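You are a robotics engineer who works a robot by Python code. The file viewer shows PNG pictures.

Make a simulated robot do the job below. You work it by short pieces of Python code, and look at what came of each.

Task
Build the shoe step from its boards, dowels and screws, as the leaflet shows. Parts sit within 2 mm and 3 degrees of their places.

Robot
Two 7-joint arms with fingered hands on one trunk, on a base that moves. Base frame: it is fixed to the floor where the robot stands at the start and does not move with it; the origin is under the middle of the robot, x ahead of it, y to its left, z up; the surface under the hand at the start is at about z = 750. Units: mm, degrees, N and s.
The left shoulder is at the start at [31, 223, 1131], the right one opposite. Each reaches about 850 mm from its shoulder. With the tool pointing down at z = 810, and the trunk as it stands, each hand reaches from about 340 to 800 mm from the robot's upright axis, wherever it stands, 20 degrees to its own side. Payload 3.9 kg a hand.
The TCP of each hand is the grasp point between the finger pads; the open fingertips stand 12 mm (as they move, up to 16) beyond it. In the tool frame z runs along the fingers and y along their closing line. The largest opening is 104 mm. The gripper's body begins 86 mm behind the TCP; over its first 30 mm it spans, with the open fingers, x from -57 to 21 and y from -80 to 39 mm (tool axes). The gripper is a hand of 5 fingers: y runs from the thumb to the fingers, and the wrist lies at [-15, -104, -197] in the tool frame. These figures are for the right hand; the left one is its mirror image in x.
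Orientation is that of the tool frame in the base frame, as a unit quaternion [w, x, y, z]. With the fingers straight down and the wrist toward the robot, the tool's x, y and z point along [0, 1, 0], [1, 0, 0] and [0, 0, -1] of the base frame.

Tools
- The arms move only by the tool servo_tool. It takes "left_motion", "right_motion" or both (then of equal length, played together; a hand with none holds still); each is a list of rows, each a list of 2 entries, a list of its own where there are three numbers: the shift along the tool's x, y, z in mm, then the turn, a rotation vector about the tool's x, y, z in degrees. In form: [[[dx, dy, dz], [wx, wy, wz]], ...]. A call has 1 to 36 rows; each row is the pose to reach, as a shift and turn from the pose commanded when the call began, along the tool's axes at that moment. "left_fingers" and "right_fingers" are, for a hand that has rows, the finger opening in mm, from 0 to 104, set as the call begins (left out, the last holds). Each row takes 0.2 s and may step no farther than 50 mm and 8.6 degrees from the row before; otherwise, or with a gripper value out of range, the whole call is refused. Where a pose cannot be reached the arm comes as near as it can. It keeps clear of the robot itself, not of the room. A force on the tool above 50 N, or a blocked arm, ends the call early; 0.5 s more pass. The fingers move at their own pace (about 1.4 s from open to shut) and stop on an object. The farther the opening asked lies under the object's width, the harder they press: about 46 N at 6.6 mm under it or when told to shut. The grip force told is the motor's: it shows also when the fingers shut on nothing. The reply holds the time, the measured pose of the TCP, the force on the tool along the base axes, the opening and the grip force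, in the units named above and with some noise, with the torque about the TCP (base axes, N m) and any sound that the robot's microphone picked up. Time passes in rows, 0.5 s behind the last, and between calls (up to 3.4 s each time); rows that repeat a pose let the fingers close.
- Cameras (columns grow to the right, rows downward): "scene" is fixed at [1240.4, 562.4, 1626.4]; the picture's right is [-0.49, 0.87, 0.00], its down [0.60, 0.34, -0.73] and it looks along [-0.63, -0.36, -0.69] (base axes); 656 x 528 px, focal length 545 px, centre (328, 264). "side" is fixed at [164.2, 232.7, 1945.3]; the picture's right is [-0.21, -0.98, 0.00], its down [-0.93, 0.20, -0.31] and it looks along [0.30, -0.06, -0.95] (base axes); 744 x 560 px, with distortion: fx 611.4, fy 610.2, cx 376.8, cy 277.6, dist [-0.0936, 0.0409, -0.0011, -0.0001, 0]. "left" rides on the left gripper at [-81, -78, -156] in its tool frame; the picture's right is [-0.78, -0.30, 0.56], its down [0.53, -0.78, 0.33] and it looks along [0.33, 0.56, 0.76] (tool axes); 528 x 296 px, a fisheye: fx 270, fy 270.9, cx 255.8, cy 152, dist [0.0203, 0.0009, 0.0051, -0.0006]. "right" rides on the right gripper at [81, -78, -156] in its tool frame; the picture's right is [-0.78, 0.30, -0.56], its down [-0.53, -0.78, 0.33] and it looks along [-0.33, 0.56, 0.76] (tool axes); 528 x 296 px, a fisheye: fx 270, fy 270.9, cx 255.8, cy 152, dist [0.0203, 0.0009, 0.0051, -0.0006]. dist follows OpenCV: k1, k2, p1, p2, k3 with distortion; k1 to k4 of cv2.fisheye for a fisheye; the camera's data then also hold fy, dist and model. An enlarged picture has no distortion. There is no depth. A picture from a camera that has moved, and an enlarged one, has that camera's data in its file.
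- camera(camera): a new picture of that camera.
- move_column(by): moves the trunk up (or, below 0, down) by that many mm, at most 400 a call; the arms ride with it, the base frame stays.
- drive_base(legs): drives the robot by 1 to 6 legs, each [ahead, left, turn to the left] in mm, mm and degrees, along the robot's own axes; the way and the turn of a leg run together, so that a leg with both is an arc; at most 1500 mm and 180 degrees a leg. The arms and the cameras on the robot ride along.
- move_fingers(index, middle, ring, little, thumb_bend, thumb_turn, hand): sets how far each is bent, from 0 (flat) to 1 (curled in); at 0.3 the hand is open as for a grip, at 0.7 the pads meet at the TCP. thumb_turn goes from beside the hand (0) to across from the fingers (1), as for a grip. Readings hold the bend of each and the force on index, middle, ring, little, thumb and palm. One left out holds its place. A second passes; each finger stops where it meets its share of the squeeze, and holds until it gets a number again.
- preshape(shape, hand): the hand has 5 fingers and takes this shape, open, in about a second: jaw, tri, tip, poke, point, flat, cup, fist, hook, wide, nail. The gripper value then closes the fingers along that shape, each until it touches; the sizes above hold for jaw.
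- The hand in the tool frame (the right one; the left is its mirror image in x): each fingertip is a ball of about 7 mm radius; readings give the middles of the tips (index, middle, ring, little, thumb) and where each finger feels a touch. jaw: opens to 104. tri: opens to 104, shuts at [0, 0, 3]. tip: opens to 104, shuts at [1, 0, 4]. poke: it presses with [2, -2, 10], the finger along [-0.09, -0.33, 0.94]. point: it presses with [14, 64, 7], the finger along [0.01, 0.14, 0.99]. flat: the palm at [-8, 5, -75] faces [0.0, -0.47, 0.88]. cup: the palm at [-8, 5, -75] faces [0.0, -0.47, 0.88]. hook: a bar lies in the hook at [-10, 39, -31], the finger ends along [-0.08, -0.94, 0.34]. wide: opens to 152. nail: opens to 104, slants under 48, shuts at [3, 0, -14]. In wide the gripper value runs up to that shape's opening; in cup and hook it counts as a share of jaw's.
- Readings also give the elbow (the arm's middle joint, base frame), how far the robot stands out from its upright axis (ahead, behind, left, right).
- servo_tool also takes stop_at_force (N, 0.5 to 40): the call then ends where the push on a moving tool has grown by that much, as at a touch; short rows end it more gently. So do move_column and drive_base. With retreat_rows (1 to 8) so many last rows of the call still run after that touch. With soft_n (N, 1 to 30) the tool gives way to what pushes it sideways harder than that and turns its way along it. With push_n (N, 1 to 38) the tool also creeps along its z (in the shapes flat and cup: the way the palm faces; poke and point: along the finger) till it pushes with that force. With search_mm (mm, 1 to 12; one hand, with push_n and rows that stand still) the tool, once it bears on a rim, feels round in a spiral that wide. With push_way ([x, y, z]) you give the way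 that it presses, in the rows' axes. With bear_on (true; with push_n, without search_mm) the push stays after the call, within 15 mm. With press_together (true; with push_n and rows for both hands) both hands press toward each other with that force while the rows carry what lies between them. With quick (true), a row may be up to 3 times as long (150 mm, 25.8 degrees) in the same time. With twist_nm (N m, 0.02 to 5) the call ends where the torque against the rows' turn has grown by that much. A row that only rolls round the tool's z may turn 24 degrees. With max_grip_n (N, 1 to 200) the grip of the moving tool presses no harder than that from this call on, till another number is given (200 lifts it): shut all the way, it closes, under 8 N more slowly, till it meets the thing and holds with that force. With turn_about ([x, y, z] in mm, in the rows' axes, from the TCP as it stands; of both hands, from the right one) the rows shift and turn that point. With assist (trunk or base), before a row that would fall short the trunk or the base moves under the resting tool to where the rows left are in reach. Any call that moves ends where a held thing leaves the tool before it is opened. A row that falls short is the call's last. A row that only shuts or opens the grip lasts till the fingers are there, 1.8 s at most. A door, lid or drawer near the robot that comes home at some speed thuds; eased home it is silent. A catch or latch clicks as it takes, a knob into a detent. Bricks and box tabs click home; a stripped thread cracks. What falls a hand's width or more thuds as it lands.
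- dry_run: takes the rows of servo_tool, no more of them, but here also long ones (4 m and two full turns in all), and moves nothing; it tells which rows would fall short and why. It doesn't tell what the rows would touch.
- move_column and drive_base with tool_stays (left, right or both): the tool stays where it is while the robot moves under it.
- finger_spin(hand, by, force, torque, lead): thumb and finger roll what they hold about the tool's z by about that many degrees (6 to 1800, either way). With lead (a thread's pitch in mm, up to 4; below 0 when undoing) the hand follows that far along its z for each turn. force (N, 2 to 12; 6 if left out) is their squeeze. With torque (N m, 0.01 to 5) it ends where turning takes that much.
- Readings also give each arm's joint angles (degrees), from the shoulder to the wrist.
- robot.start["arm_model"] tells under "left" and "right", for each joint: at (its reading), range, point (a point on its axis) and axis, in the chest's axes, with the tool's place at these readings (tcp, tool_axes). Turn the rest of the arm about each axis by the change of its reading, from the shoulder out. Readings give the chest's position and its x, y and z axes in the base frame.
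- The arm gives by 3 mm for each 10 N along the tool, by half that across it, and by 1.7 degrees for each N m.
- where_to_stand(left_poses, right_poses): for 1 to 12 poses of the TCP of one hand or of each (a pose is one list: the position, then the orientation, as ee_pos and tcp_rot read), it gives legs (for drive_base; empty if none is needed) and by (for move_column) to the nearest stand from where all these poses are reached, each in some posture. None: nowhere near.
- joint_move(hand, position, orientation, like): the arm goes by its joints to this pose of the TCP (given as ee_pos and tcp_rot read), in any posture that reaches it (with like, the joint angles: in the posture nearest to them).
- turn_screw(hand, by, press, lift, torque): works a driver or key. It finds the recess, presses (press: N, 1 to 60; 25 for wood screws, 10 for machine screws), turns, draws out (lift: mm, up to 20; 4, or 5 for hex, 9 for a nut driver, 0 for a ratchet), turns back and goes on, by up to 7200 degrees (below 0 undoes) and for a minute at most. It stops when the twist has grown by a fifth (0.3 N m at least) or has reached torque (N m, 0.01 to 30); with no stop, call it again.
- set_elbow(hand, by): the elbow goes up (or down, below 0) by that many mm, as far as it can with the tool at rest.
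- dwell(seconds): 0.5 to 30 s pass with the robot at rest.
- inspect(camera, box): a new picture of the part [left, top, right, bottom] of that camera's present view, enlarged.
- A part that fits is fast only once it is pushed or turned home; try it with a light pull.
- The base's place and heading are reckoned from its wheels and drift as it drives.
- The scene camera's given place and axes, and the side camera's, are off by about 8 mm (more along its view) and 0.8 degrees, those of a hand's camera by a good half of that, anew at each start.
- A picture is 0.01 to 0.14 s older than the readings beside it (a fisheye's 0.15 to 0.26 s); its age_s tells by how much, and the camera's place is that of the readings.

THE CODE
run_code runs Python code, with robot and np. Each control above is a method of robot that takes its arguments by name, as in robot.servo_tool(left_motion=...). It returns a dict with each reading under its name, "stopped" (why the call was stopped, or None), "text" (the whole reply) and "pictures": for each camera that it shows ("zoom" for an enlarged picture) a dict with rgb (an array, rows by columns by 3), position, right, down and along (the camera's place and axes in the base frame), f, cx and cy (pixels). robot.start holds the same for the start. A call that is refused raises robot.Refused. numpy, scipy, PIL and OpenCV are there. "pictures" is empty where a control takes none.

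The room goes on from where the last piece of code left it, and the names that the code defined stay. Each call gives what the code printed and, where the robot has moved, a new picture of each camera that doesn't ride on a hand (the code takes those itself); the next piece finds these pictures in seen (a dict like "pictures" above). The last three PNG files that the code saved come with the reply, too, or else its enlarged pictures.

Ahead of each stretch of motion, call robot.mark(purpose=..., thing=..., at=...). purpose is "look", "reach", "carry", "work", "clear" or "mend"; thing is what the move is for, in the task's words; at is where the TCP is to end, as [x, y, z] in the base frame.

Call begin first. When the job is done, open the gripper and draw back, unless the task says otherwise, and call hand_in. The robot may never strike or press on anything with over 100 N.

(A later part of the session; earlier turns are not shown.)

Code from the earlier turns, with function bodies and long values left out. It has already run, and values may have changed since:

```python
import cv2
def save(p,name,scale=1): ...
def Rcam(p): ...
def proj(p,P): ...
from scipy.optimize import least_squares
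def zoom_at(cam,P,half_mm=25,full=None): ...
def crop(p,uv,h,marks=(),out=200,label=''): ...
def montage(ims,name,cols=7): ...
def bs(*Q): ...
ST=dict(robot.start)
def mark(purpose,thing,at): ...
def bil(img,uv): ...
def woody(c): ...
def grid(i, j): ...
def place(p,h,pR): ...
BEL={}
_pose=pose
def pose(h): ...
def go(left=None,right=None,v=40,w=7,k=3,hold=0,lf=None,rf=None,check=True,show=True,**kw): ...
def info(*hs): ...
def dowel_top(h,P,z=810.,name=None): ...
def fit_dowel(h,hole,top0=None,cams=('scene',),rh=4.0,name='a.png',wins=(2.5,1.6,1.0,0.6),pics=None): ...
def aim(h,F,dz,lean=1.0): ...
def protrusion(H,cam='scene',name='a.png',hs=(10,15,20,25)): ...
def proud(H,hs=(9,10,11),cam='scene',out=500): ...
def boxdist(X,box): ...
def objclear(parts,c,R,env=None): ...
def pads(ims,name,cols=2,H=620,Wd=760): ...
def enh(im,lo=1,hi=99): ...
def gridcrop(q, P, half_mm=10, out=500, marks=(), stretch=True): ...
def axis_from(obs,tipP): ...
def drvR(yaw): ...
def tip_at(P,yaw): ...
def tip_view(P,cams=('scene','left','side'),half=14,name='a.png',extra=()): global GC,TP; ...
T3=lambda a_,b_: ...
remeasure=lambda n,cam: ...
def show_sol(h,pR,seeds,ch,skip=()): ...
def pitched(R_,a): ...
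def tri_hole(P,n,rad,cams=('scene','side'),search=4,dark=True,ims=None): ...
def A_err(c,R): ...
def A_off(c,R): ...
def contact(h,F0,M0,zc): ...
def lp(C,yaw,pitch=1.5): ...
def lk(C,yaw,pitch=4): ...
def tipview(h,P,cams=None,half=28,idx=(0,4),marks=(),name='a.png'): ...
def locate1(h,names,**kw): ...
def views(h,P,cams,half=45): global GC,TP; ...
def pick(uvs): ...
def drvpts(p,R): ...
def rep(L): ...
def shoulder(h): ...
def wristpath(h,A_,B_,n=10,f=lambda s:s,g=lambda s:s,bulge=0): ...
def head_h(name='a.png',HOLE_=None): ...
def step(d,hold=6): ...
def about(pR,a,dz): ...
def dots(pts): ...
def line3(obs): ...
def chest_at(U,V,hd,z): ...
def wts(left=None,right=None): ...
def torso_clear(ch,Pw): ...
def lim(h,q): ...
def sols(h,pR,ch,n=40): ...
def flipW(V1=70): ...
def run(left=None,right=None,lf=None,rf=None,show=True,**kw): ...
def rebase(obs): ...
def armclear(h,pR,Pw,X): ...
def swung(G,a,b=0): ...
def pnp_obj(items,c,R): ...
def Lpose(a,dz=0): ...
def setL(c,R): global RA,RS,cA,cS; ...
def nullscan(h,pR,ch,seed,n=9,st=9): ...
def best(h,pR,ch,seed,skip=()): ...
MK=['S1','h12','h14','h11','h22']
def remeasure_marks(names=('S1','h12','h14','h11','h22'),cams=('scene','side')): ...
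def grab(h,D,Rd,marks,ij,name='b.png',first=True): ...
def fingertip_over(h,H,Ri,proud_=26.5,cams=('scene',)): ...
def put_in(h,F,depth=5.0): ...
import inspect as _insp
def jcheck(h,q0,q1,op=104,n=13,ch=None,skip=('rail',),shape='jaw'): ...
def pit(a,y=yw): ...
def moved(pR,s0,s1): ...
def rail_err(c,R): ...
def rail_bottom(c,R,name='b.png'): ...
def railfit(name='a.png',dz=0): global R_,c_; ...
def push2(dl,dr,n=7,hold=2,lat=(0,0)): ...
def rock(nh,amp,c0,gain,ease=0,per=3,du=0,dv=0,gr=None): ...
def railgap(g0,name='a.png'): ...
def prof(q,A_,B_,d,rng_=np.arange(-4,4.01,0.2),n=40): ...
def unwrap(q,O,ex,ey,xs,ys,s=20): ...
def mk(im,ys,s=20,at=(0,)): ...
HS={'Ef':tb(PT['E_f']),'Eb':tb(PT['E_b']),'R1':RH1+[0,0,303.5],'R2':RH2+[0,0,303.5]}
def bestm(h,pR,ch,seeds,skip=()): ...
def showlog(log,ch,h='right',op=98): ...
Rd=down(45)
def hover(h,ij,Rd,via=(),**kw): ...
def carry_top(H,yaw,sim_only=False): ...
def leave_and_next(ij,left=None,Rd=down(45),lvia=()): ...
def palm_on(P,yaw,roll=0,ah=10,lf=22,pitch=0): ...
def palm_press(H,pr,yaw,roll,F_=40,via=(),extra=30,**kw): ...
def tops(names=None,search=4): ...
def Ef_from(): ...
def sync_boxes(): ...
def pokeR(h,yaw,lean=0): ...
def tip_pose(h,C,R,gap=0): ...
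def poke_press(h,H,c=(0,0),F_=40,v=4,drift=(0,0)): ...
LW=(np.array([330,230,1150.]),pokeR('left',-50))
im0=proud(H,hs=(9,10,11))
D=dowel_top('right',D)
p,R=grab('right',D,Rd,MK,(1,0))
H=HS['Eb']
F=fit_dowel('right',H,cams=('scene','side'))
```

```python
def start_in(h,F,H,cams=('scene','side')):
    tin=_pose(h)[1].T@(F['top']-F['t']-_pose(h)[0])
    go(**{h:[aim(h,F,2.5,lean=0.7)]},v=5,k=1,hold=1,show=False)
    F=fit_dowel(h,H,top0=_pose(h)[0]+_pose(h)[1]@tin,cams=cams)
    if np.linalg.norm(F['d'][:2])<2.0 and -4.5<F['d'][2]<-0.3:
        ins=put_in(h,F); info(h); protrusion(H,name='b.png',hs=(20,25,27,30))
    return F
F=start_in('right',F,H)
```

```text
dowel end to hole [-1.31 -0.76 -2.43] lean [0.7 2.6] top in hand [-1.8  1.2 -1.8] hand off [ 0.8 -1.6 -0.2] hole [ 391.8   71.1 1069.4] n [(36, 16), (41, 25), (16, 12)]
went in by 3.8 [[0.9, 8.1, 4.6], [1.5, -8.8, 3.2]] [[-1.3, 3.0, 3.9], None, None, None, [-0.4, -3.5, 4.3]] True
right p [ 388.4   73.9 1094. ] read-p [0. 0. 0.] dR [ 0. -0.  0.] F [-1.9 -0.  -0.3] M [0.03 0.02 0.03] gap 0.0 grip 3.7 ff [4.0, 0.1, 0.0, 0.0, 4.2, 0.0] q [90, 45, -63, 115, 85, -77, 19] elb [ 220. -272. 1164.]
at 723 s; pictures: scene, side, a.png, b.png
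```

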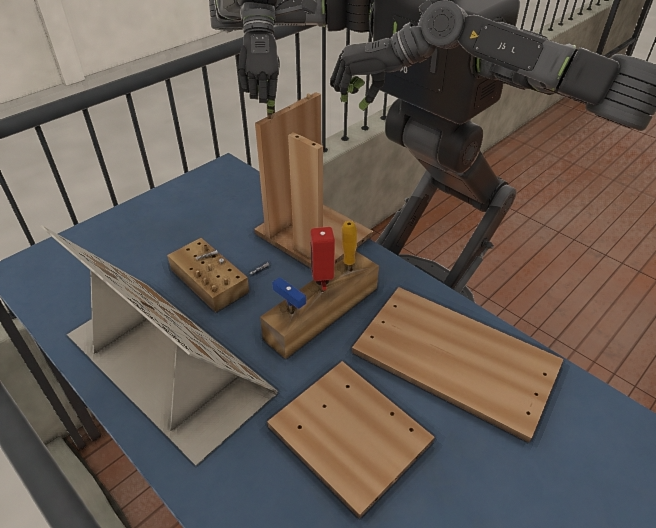

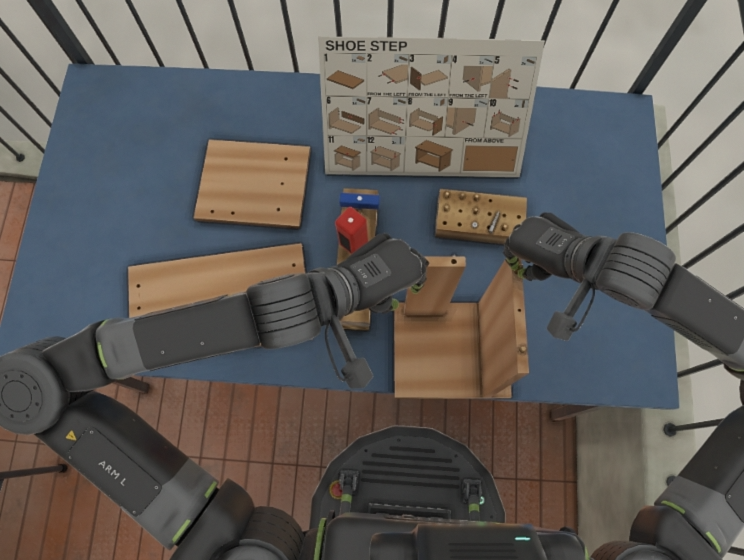

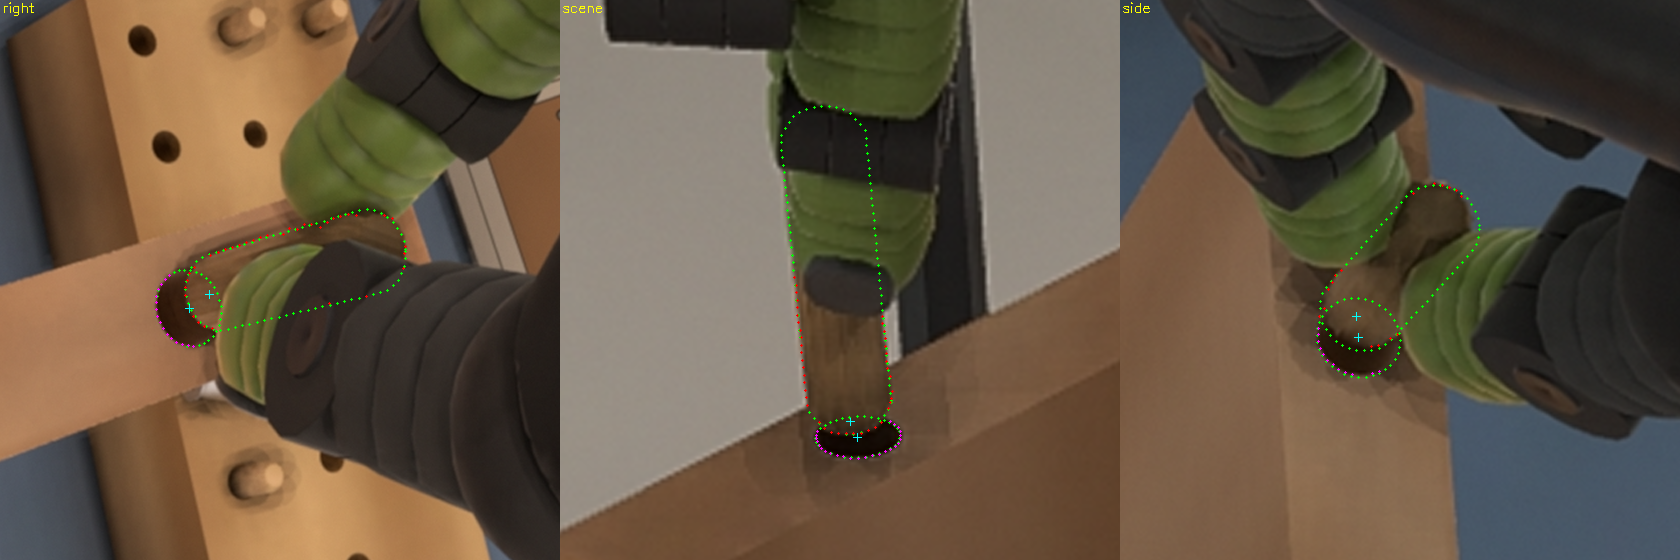

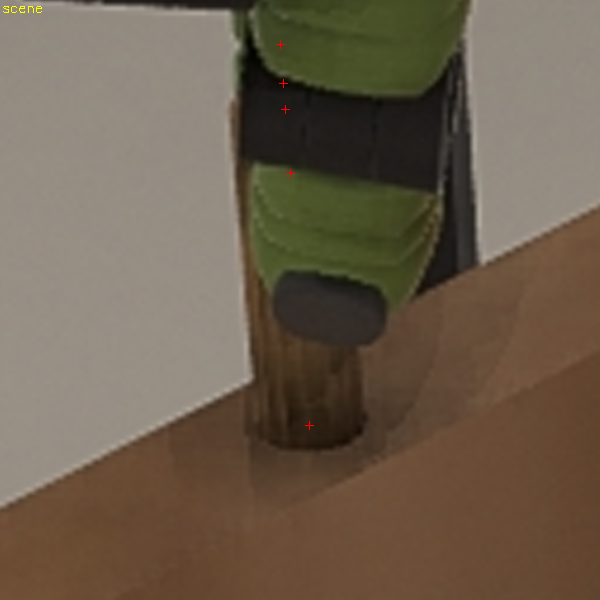

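```python
Rk=pokeR('left',-60); a_=tip_pose('left',H+[0,0,27],Rk,4)
D=leave_and_next((1,3),left=a_,lvia=[(LW[0]+[10,-30,0],LW[1]),(a_[0]+[-10,35,35],Rk),(a_[0]+[0,0,14],Rk)])
tipview('left',H+[0,0,24],cams=('left','scene'),half=25,idx=(0,),marks=[H,H+[0,0,27]])
```

```text
t=728.7  
left p [ 393.3   74.9 1110.1] read-p [0.6 0.8 0.5] dR [-0.1 -0.  -0.1] F [ 0.5 -0.9 -0.2] M [-0.01  0.04  0.  ] gap 22.4 grip 0.1 ff [0.0, 0.0, 0.1, 0.1, 0.0, 0.0] q [109, 27, -92, 107, 84, -37, 33] elb [ 267.  524. 1250.]
right p [608.7  94.6 832. ] read-p [1.7 0.9 0.2] dR [ 0.1 -0.1  0.2] F [-0.6 -0.8 -0.7] M [ 0.   -0.01  0.03] gap 17.8 grip 0.0 ff [0.1, 0.1, 0.1, 0.1, 0.0, 0.0] q [72, 16, -71, 48, 79, -50, -20] elb [ 274. -121. 1060.]
pnp right off the reading [-1.36 -3.44 -0.77  0.02  0.   -0.04] res [0.09 0.1 ]
right at [608.95  92.09 831.43]
dowel top [608.49  94.85 810.  ] off grid [ 0.4 -0.3] score 3.7
at 729 s; pictures: scene, side, c.png, b.png, a.png
```

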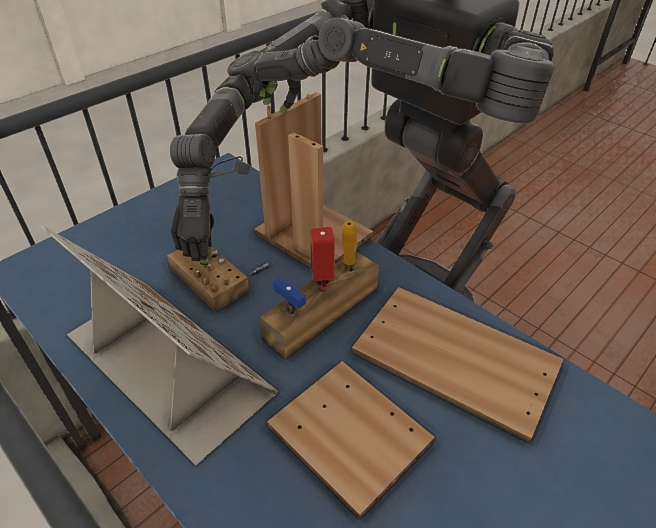

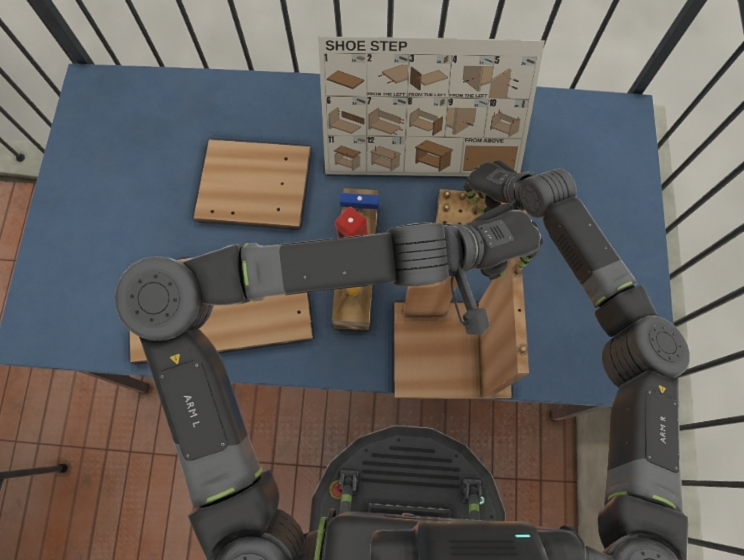

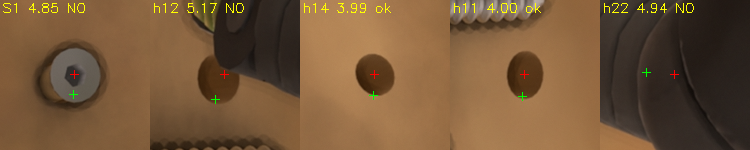

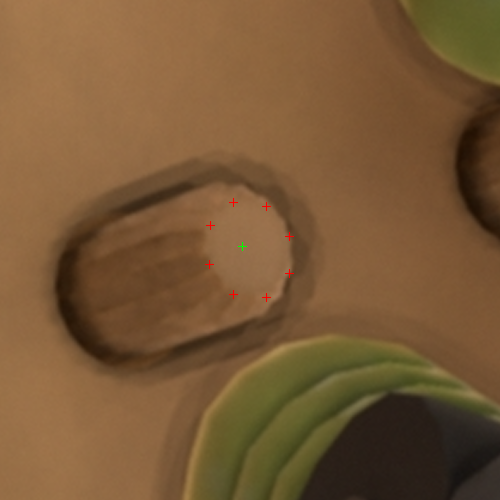

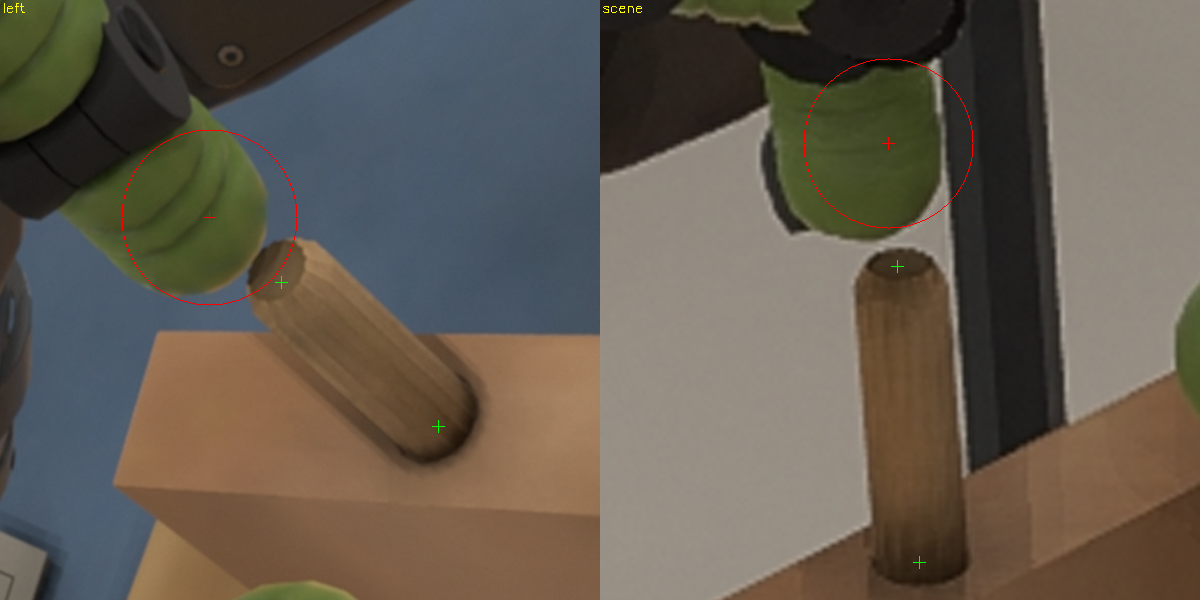

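```python
def green(c): return (c[...,1]>c[...,0]*1.0)&(c[...,1]>c[...,2]*1.35)&(c[...,1]>30)
def tip_offset(h,top,cams=None,name='a.png',r0=6.5):
    p,R=pose(h); T=p+R@np.array(ST[h+'_fingertips'])[0]; top=np.array(top,float); obs=[];obs2=[];ims=[]
    for cam in cams or(h,'scene'):
        q=zoom_at(cam,bs((T+top)/2),22); q=place(q,h,pose(h)) if cam==h else q; img=cv2.GaussianBlur(q['rgb'].astype(np.float32),(0,0),1.0)
        k=q['f']/((bs(T)-q['position'])@Rcam(q))[2]; c=proj(q,bs(T))[0]; d=proj(q,bs(T-[0,0,5]))[0]-c; a0=np.arctan2(d[1],d[0])
        for it in range(3):
            E=[]
            for a in a0+np.radians(np.arange(-85,86,5)):
                u=np.array([np.cos(a),np.sin(a)]); rs=np.arange(2.5,11,0.1)*k; g=green(bil(img,c+rs[:,None]*u))
                if g[0] and not g.all(): E.append(c+rs[np.argmin(g)]*u)
            E=np.array(E); c=least_squares(lambda x:(np.linalg.norm(E-x,axis=1)/k-r0),c,loss='cauchy',f_scale=0.3).x
        th=np.linspace(0,2*np.pi,40,endpoint=False); ring=np.c_[np.cos(th),np.sin(th),0*th]; u0=proj(q,bs(top))[0]; ra=proj(q,bs(top+2.4*ring))-u0; rb=proj(q,bs(top+3.2*ring))-u0; rm=proj(q,bs(top+1.2*ring))-u0
        def score(u):
            a_=bil(img,u+ra); b_=bil(img,u+rb); m=bil(img,u+rm).mean(0); return np.mean(np.minimum(np.linalg.norm(b_-m,axis=1),25))-2*np.mean(np.minimum(np.linalg.norm(a_-m,axis=1),25))-(99 if green(m) or not woody(m) else 0)
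        sc,dx,dy=max((score(u0+np.array([dx,dy])*k),dx,dy) for dx in np.arange(-2.4,2.5,0.2) for dy in np.arange(-2.4,2.5,0.2)); u=u0+np.array([dx,dy])*k
        obs.append((q,c)); obs2.append((q,u)); ims.append(crop(q,(c+u)/2,20*k,[(c,(255,0,0)),(u,(0,255,0))]+[(e,(255,0,255)) for e in E[::3]]+[(u+x,(0,255,255)) for x in((ra+rb)/2)[::5]],500,cam))
    montage(ims,name,2)
    def f(x): return np.concatenate([(proj(q,bs(top+x))[0]-proj(q,bs(top))[0]-(c-u))/q['f']*np.linalg.norm(q['position']-bs(top)) for (q,c),(q_,u) in zip(obs,obs2)])
    s=least_squares(f,T-top); print('tip minus top',s.x.round(2),'res',s.fun.round(2),'believed',(T-top).round(2)); return s.x
off=tip_offset('left',H+[0,0,27])
```

```text
tip minus top [ 3.41 -2.   11.21] res [ 0.52  1.18 -0.93 -0.85] believed [ 0.  0. 11.]
at 729 s; pictures: a.png
```

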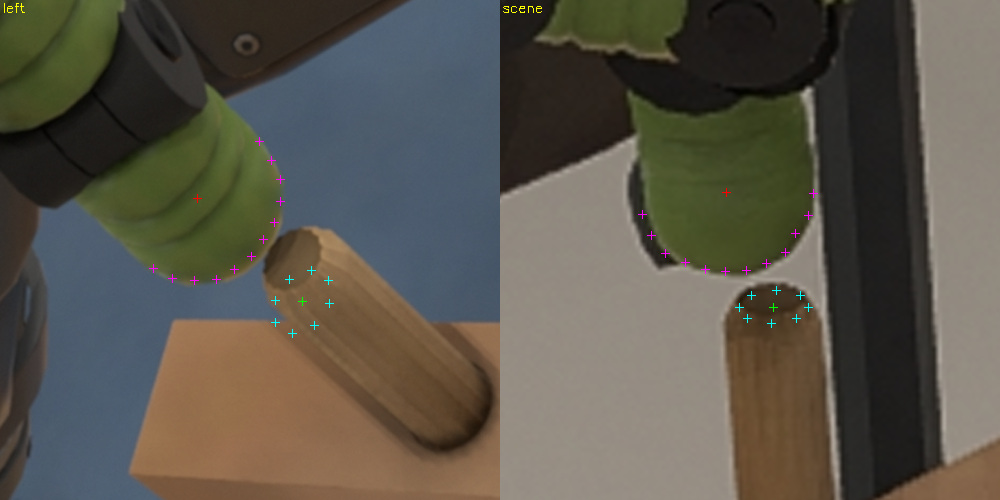

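```python
src=_insp.getsource(tip_offset).replace("-(99 if green(m) or not woody(m) else 0)","-(99 if green(m) or m[0]<1.1*m[2] else 0)-0.8*np.linalg.norm(u-u0)/k").replace("2.4*ring","2.0*ring").replace("3.2*ring","3.0*ring")
exec(src); TO_SRC=src
off=tip_offset('left',H+[0,0,27])
```

```text
tip minus top [ 3.68 -1.35 11.67] res [ 0.69  1.56 -1.24 -1.13] believed [ 0.  0. 11.]
at 729 s; pictures: a.png
```

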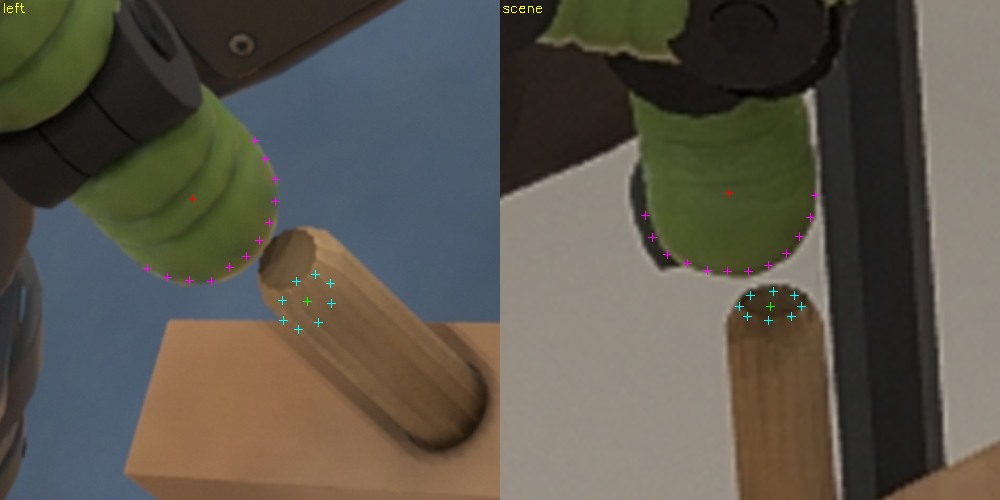

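```python
src=TO_SRC.replace("obs.append((q,c)); obs2.append((q,u));","TO.append([q,c,u,(c+u)/2,40*k/500]);").replace("obs=[];obs2=[];ims=[]","ims=[]; TO.clear(); TO_TOP[:]=top")
src=src[:src.index("    def f(x)")]+"    return tip_solve()\n"
TO=[]; TO_TOP=np.zeros(3); exec(src); TO_SRC2=src
def tip_solve(*man):
    for i,m in enumerate(man):
        if m is not None: TO[i][2]=TO[i][3]+(np.array([m[0]%500,m[1]])-249.5)*TO[i][4]
    top=TO_TOP
    def f(x): return np.concatenate([(proj(q,bs(top+x))[0]-proj(q,bs(top))[0]-(c-u))/q['f']*np.linalg.norm(q['position']-bs(top)) for q,c,u,_,_ in TO])
    s=least_squares(f,[0,0,10.]); print('tip minus top',s.x.round(2),'res',s.fun.round(2)); return s.x
tip_offset('left',H+[0,0,27])
```

```text
tip minus top [ 3.69 -1.35 11.65] res [ 0.69  1.56 -1.24 -1.13]
at 729 s; pictures: a.png
```

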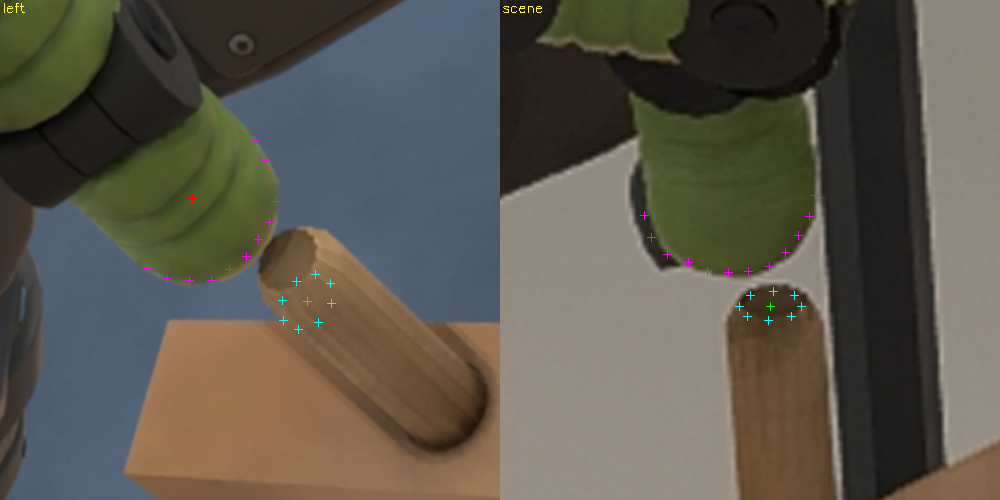

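```python
off=tip_solve((290,258),(771,305))
def poke_press(h,H,off,F_=40,v=4,bias=0.5):
    p,R=pose(h); zt=tip_pose(h,H+[0,0,10],R)[0][2]; mark('work','dowel',np.r_[p[:2],zt])
    y=R[:2,1]/np.linalg.norm(R[:2,1]); c=-off[:2]-bias*y
    L=[(p+np.r_[c*0.6,-0.5],R),(p+np.r_[c,-1.5],R)]; z=p[2]-1.5
    while z>zt-34: z-=v; L.append((np.r_[p[:2]+c,z],R))
    r=run(**{h:L},stop_at_force=F_)
    print('above seated %.1f'%(_pose(h)[0][2]-zt),ST[h+'_fingertips'][0],ST.get(h+'_touch'))
    tipview(h,H+[0,0,12],cams=(h,'scene'),half=22,idx=(0,),marks=[H,H+[0,0,10]])
poke_press('left',H,off)
```

```text
tip minus top [ 3.19 -0.01 10.54] res [-0.13 -0.29  0.23  0.21]
t=732.2 STOPPED: stopped in row 15 (left hand): the force on the tool changed by as much as was asked; the commanded pose now lies on the row's line, as far along as the tool got {'stopped in row 15 (left hand)': "the force on the tool changed by as much as was asked; the commanded pose now lies on the row's line, as far along as the tool got"}
left p [ 391.8   74.3 1087.6] read-p [0. 0. 0.] dR [0. 0. 0.] F [-0.2  1.1  2.9] M [-0.04  0.02  0.02] gap 22.6 grip 2.1 ff [3.9, 0.1, 0.0, 0.0, 0.0, 0.0] q [105, 28, -93, 110, 75, -35, 37] elb [ 268.  531. 1230.]
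above seated -1.5 [-1.6, 1.6, 3.2] [[-2.1, -0.3, 7.8], None, None, None, None]
at 732 s; pictures: scene, side, a.png
```

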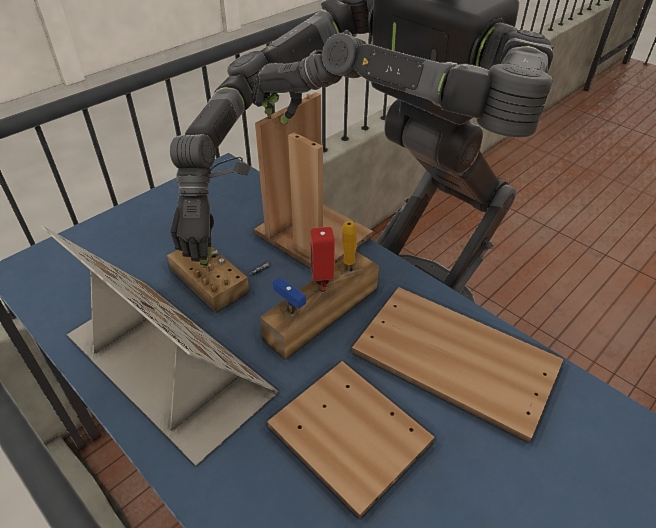

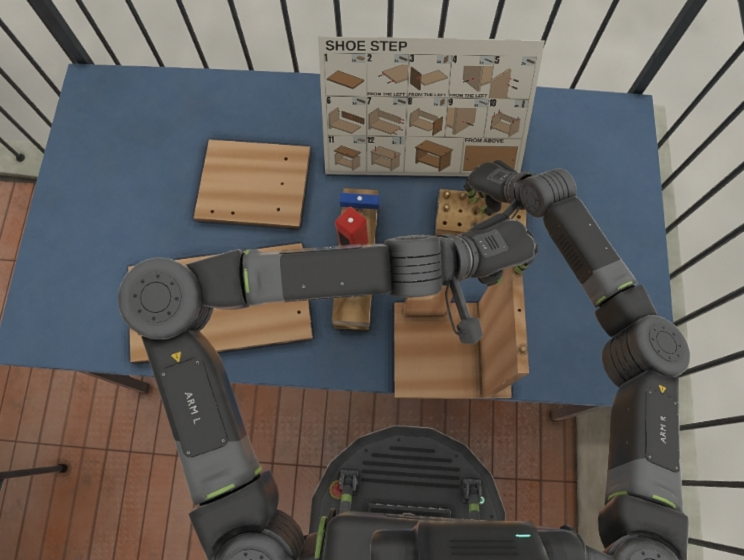

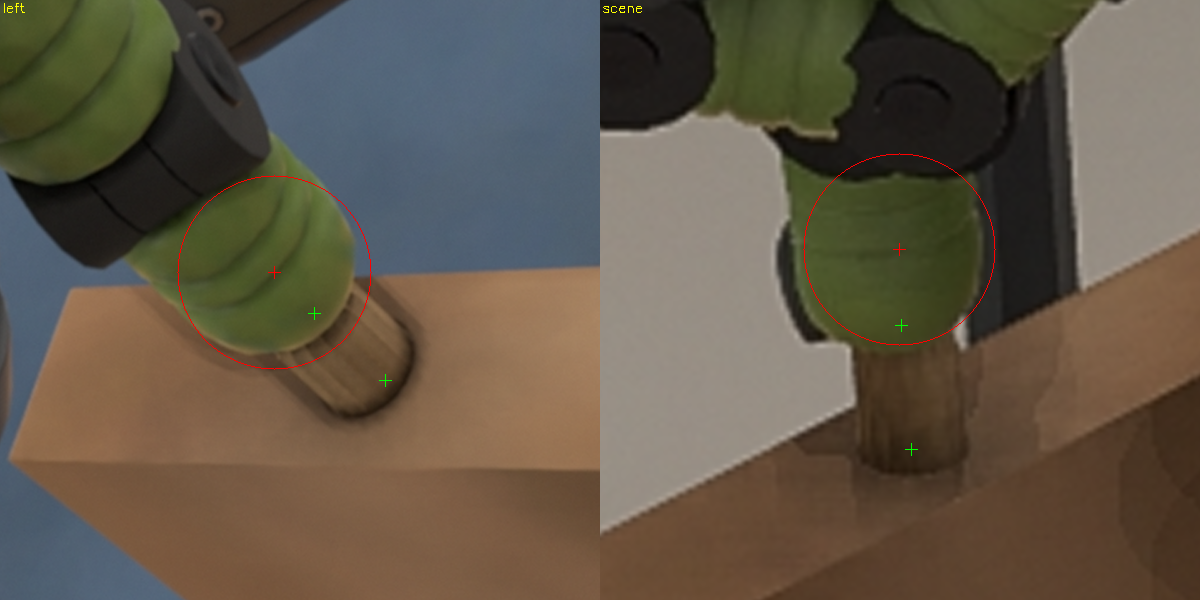

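```python
p,R=pose('left'); LW=(np.array([380,360,1165.]),pokeR('left',-35)); mark('clear','dowel',LW[0])
go(left=[(p+[0,0,35],R),(p+[-10,60,75],R),LW],v=42)
tops(['R1','R2']); im0=proud(H,hs=(9,10,11))
def take(h,ij,Rd):
    D=grid(*ij); D[2]=810; mark('reach','dowel',D); remeasure_marks([n for n in MK]) if 0 else None
    BEL.pop(h,None); locate1(h,MK,search=6); D=dowel_top(h,D)
    return grab(h,D,Rd,MK,ij)
src=_insp.getsource(grab).replace("locate1(h,marks)","locate1(h,marks,search=6)"); exec(src); GRAB_SRC=src
p,R=take('right',(1,3),Rd); save(im0,'c.png')
```

```text
t=735.0  
left p [ 380.  360. 1165.] read-p [ 1.5 -0.5 -4.5] dR [-0.2 -0.1 -0.2] F [ 0.7 -0.2 -0.7] M [-0.02  0.    0.  ] gap 22.7 grip 0.0 ff [0.0, 0.0, 0.0, 0.0, 0.1, 0.0] q [115, 73, -85, 124, 95, -53, 25] elb [  86.  704. 1212.]
R1 [ 402.24  167.1  1069.37] [0.08, 0.08] [-0.03 -0.07 -0.08]
R2 [ 399.53  210.93 1069.42] [0.07, 0.07] [-0.06 -0.02 -0.03]
pnp right off the reading [ 0.22 -2.31  1.06  0.01 -0.   -0.04] res [0.12 0.11]
right at [610.16  92.38 832.16]
dowel top [608.49  94.95 810.  ] off grid [ 0.4 -0.2] score 5.2
pnp right off the reading [ 0.9  -2.46  0.13  0.01 -0.   -0.02] res [0.05 0.04]
right at [609.33  93.46 809.53]
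dowel top [608.39  95.25 810.  ] off grid [-0.1  0.3] score 3.1
dowel in hand axes [ 1.98  0.52 -0.47]
pnp right off the reading [-0.58 -3.52  1.11  0.02 -0.   -0.05] res [0.12 0.13]
right at [608.57  95.94 809.21]
dowel top [608.49  94.75 810.  ] off grid [ 0.1 -0.5] score -0.6
dowel in hand axes [-0.63 -0.91 -0.8 ]
pnp right off the reading [-0.1  -2.58  0.93  0.    0.   -0.02] res [0.08 0.09]
right at [609.03  94.48 810.13]
dowel top [608.29  95.35 810.  ] off grid [-0.2  0.6] score -0.1
dowel in hand axes [1.14 0.   0.13]
t=739.3  {'left_mean force': [-0.07, 0.15, -0.06], 'right_mean force': [0.47, 0.31, 0.01], 'right_touch': [[0.4, -0.3, 4.3], None, None, None, [-1.4, -8.3, 3.2]]}
right p [609.   94.5 810.1] read-p [ 0.3  3.  -0.8] dR [-0. -0.  0.] F [ 1.3  1.6 -0.1] M [ 0.   -0.01 -0.01] gap 0.0 grip 5.1 ff [7.7, 0.0, 0.0, 0.0, 5.7, 0.1] q [70, 14, -71, 45, 78, -49, -21] elb [ 273. -111. 1050.]
[[2.5, 3.7, 3.8], [-0.1, -13.2, 3.8]] [[0.4, -0.3, 4.3], None, None, None, [-1.4, -8.3, 3.2]]
at 739 s; pictures: scene, side, a.png, b.png, c.png
```

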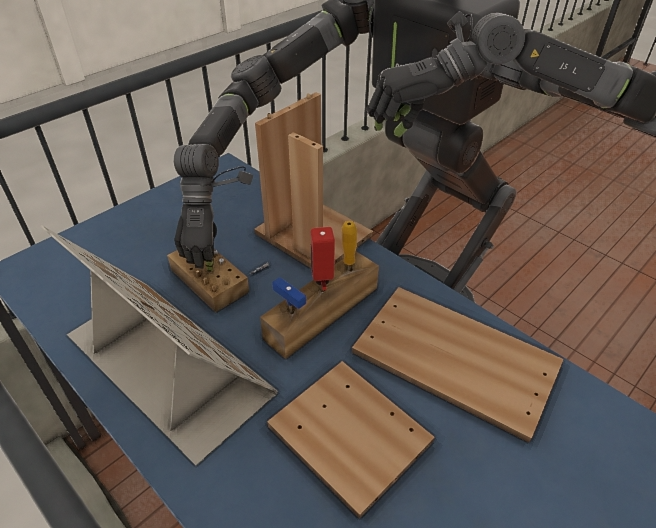

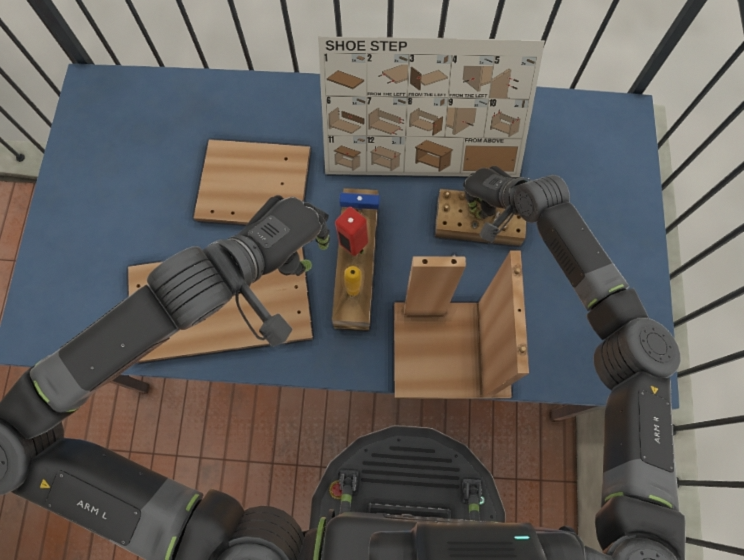

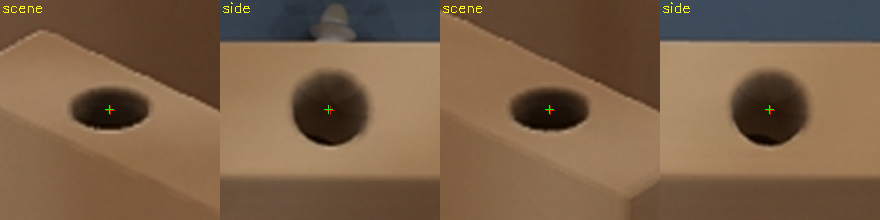

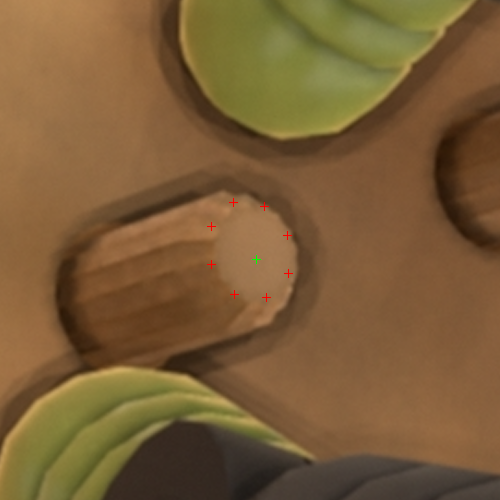

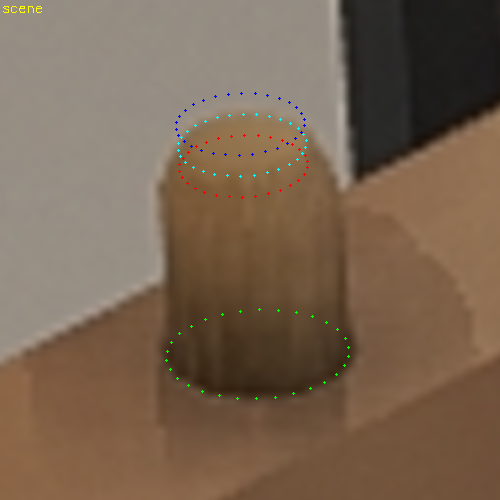

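```python
H=HS['R1']; carry_top(H,45)
T=np.array(ST['right_fingertips'])[[0,4]].mean(0); pm,Rm=_pose('right')
F=fit_dowel('right',H,top0=pm+Rm@[T[0]-1,T[1],-2],cams=('scene','side'))
remeasure_marks()
```

```text
min clear (54, 'cam', 'shelf') lim 32 err 0.0 torso 197
t=743.4  {'right_touch': [[0.0, 0.0, 3.7], None, None, None, [1.1, -7.6, 4.3]]}
right p [ 401.1  169.6 1105.8] read-p [0. 0. 0.] dR [0. 0. 0.] F [ 0.3 -0.  -0.2] M [0.   0.   0.03] gap 0.0 grip 4.7 ff [5.7, 0.0, 0.1, 0.0, 5.6, 0.0] q [95, 28, -68, 106, 78, -80, 33] elb [ 271. -192. 1190.]
[[2.2, 5.8, 4.3], [0.5, -12.1, 3.0]] [[0.0, 0.0, 3.7], None, None, None, [1.1, -7.6, 4.3]]
dowel end to hole [ 2.06 -0.3  -7.29] lean [1.4 2.9] top in hand [-0.5 -5.1 -1.3] hand off [ 1.4  0.1 -0.3] hole [ 402.   166.9 1069.4] n [(40, 4), (34, 16), (18, 10)]
{'S1': [-0.7, -0.8], 'h12': [-0.7, -0.8], 'h14': [-0.7, -0.7], 'h11': [-0.7, -0.7], 'h22': [-0.6, -0.7]}
block moved [-0.7 -0.8] 0.04
at 743 s; pictures: scene, side, a.png
```

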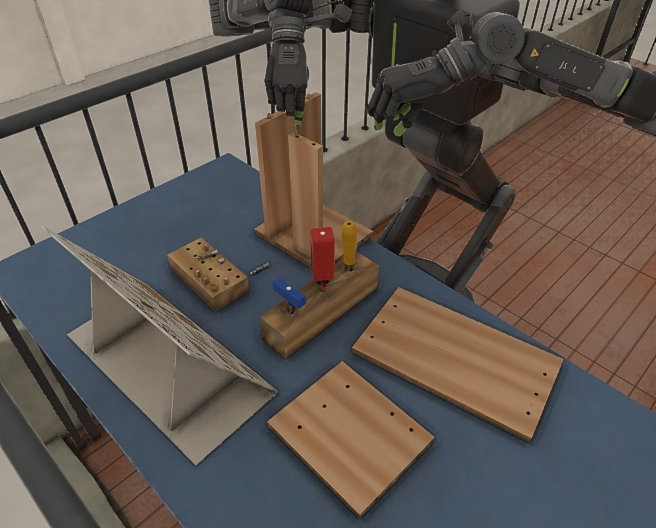

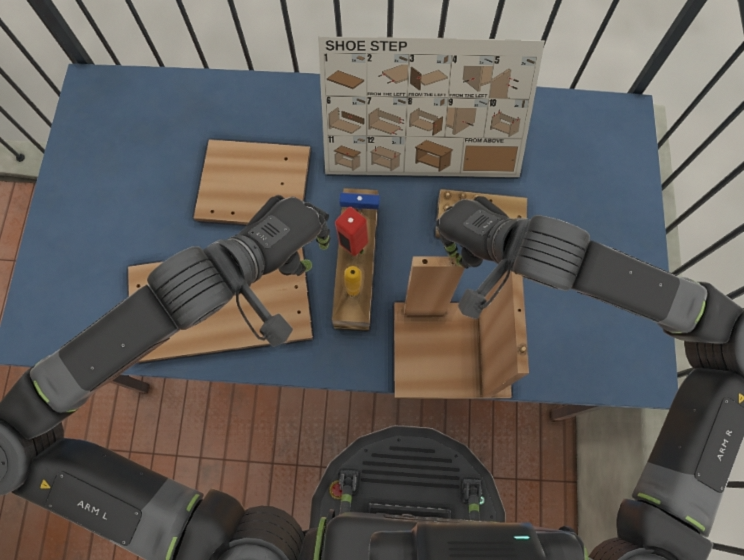

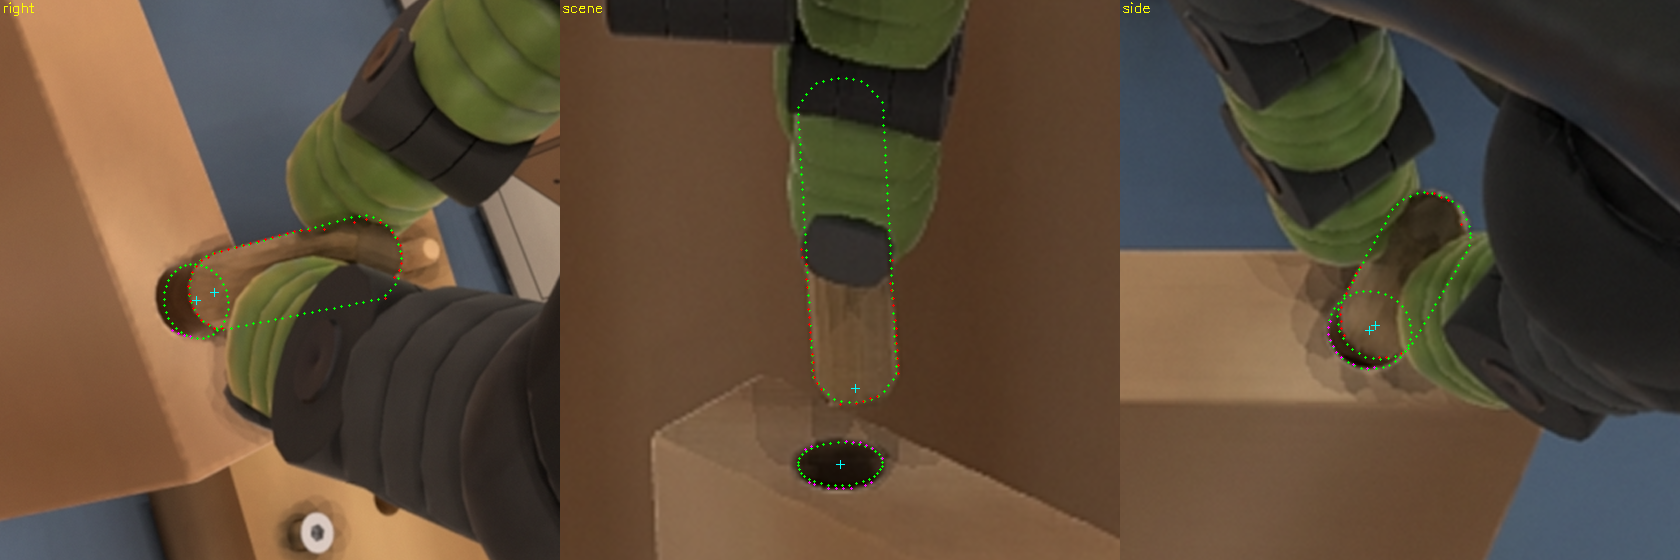

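```python
F=start_in('right',F,H)
```

```text
dowel end to hole [ 1.22  0.73 -5.3 ] lean [0.4 0.8] top in hand [-0.6 -4.2 -1.6] hand off [ 2.1 -1.2  0.2] hole [ 402.2  167.5 1069.4] n [(35, 11), (21, 16), (17, 8)]
at 744 s; pictures: scene, side, a.png
```

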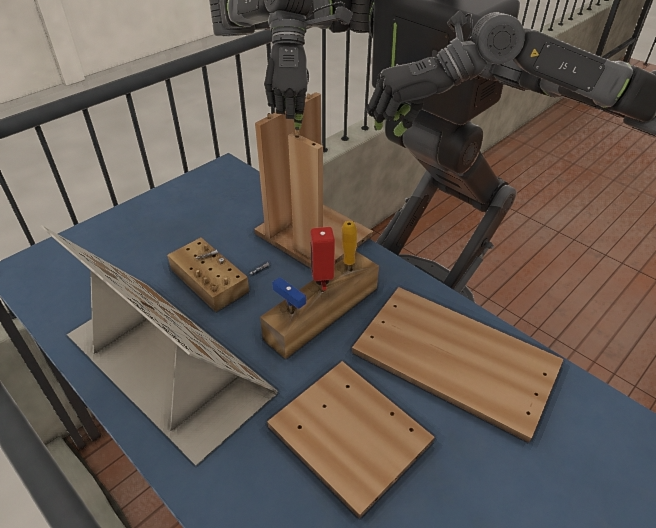

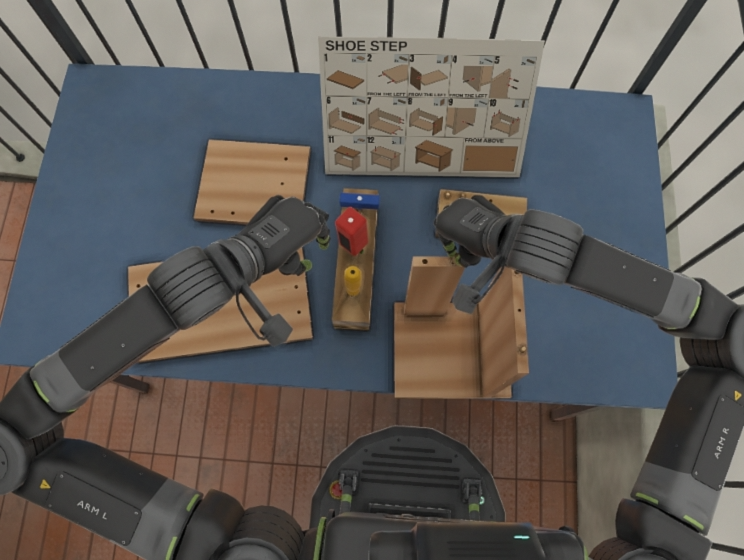

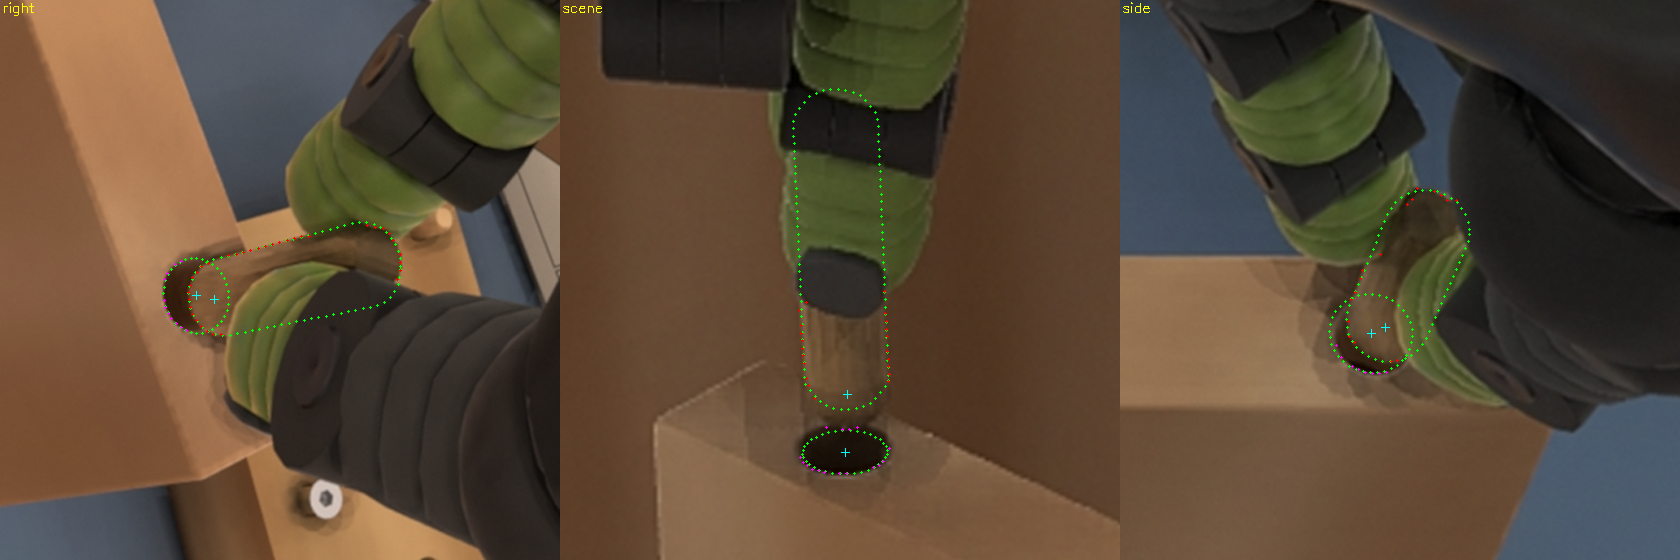

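```python
F['d'][1]-=0.2
ins=put_in('right',F); info('right'); protrusion(H,name='b.png',hs=(20,25,27,30))
```

```text
went in by 2.8 [[1.5, 3.8, 4.3], [0.5, -12.1, 3.0]] [[0.2, -0.2, 3.8], None, None, None, [-0.1, -7.0, 3.6]] True
right p [ 403.4  171.3 1094.7] read-p [0. 0. 0.] dR [-0. -0. -0.] F [ 0.5  2.  -0.4] M [ 0.05  0.   -0.02] gap 0.0 grip 5.1 ff [6.9, 0.0, 0.1, 0.0, 5.7, 0.0] q [95, 26, -69, 105, 78, -82, 32] elb [ 275. -181. 1186.]
at 746 s; pictures: scene, side, b.png
```

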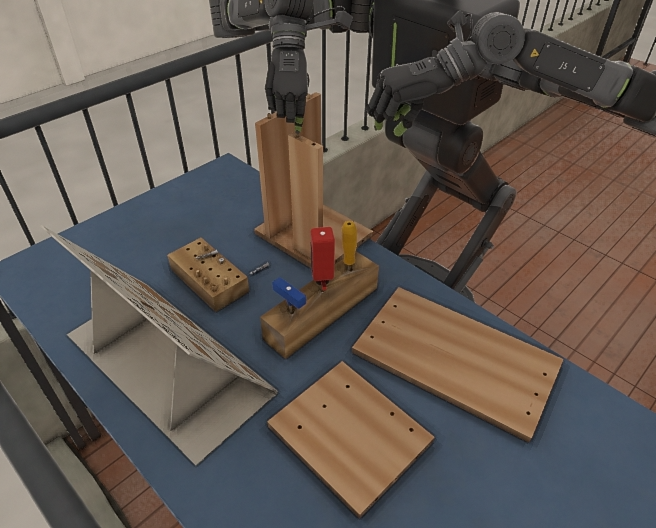

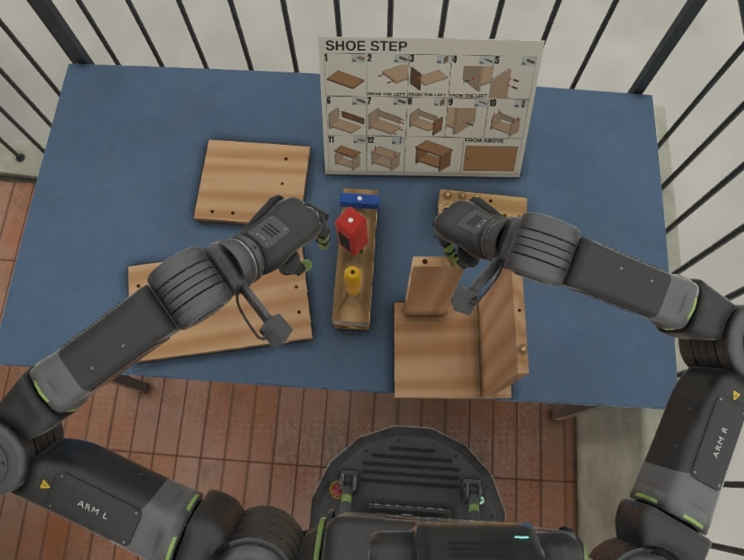

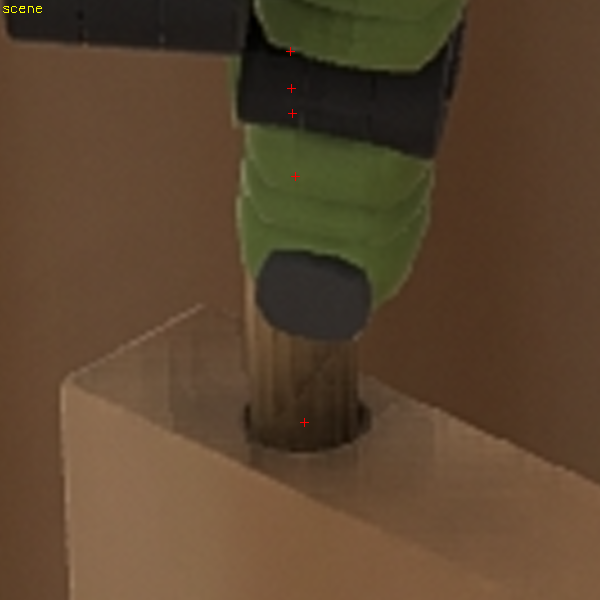

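```python
src=_insp.getsource(leave_and_next).replace("rf=18","rf=22").replace("search=5","search=6"); exec(src); LN_SRC=src
Rk=pokeR('left',-35); a_=tip_pose('left',H+[0,0,27],Rk,4); a_=(a_[0]+[-1.5,0,0],Rk)
D=leave_and_next((2,3),left=a_,lvia=[(LW[0]+[0,-30,0],LW[1]),(a_[0]+[-10,45,35],Rk),(a_[0]+[0,0,14],Rk)])
off=tip_offset('left',H+[0,0,27])
```

```text
t=751.9  
left p [ 399.8  170.1 1109.8] read-p [0.1 0.7 1.2] dR [ 0.1 -0.1  0.1] F [ 0.2  0.7 -0.3] M [-0.01 -0.01 -0.05] gap 22.7 grip 0.1 ff [0.0, 0.1, 0.0, 0.0, 0.1, 0.0] q [111, 40, -92, 123, 61, -54, 66] elb [ 227.  588. 1249.]
right p [638.2  92.5 832. ] read-p [-0.6 -4.7  0.6] dR [0.  0.  0.1] F [1.  1.2 0.4] M [0.01 0.02 0.02] gap 15.1 grip 0.1 ff [0.1, 0.0, 0.0, 0.1, 0.0, 0.0] q [74, 8, -66, 31, 81, -52, -33] elb [ 285.  -79. 1068.]
pnp right off the reading [-0.01 -1.95 -0.02  0.01  0.01 -0.05] res [0.11 0.06 0.02 0.08]
right at [637.59  85.87 832.58]
dowel top [637.84  92.98 810.  ] off grid [ 0.2 -0.1] score 8.9
tip minus top [ 1.11 -0.75 11.67] res [ 0.07  1.19 -1.03 -0.66]
at 752 s; pictures: scene, side, c.png, b.png, a.png
```

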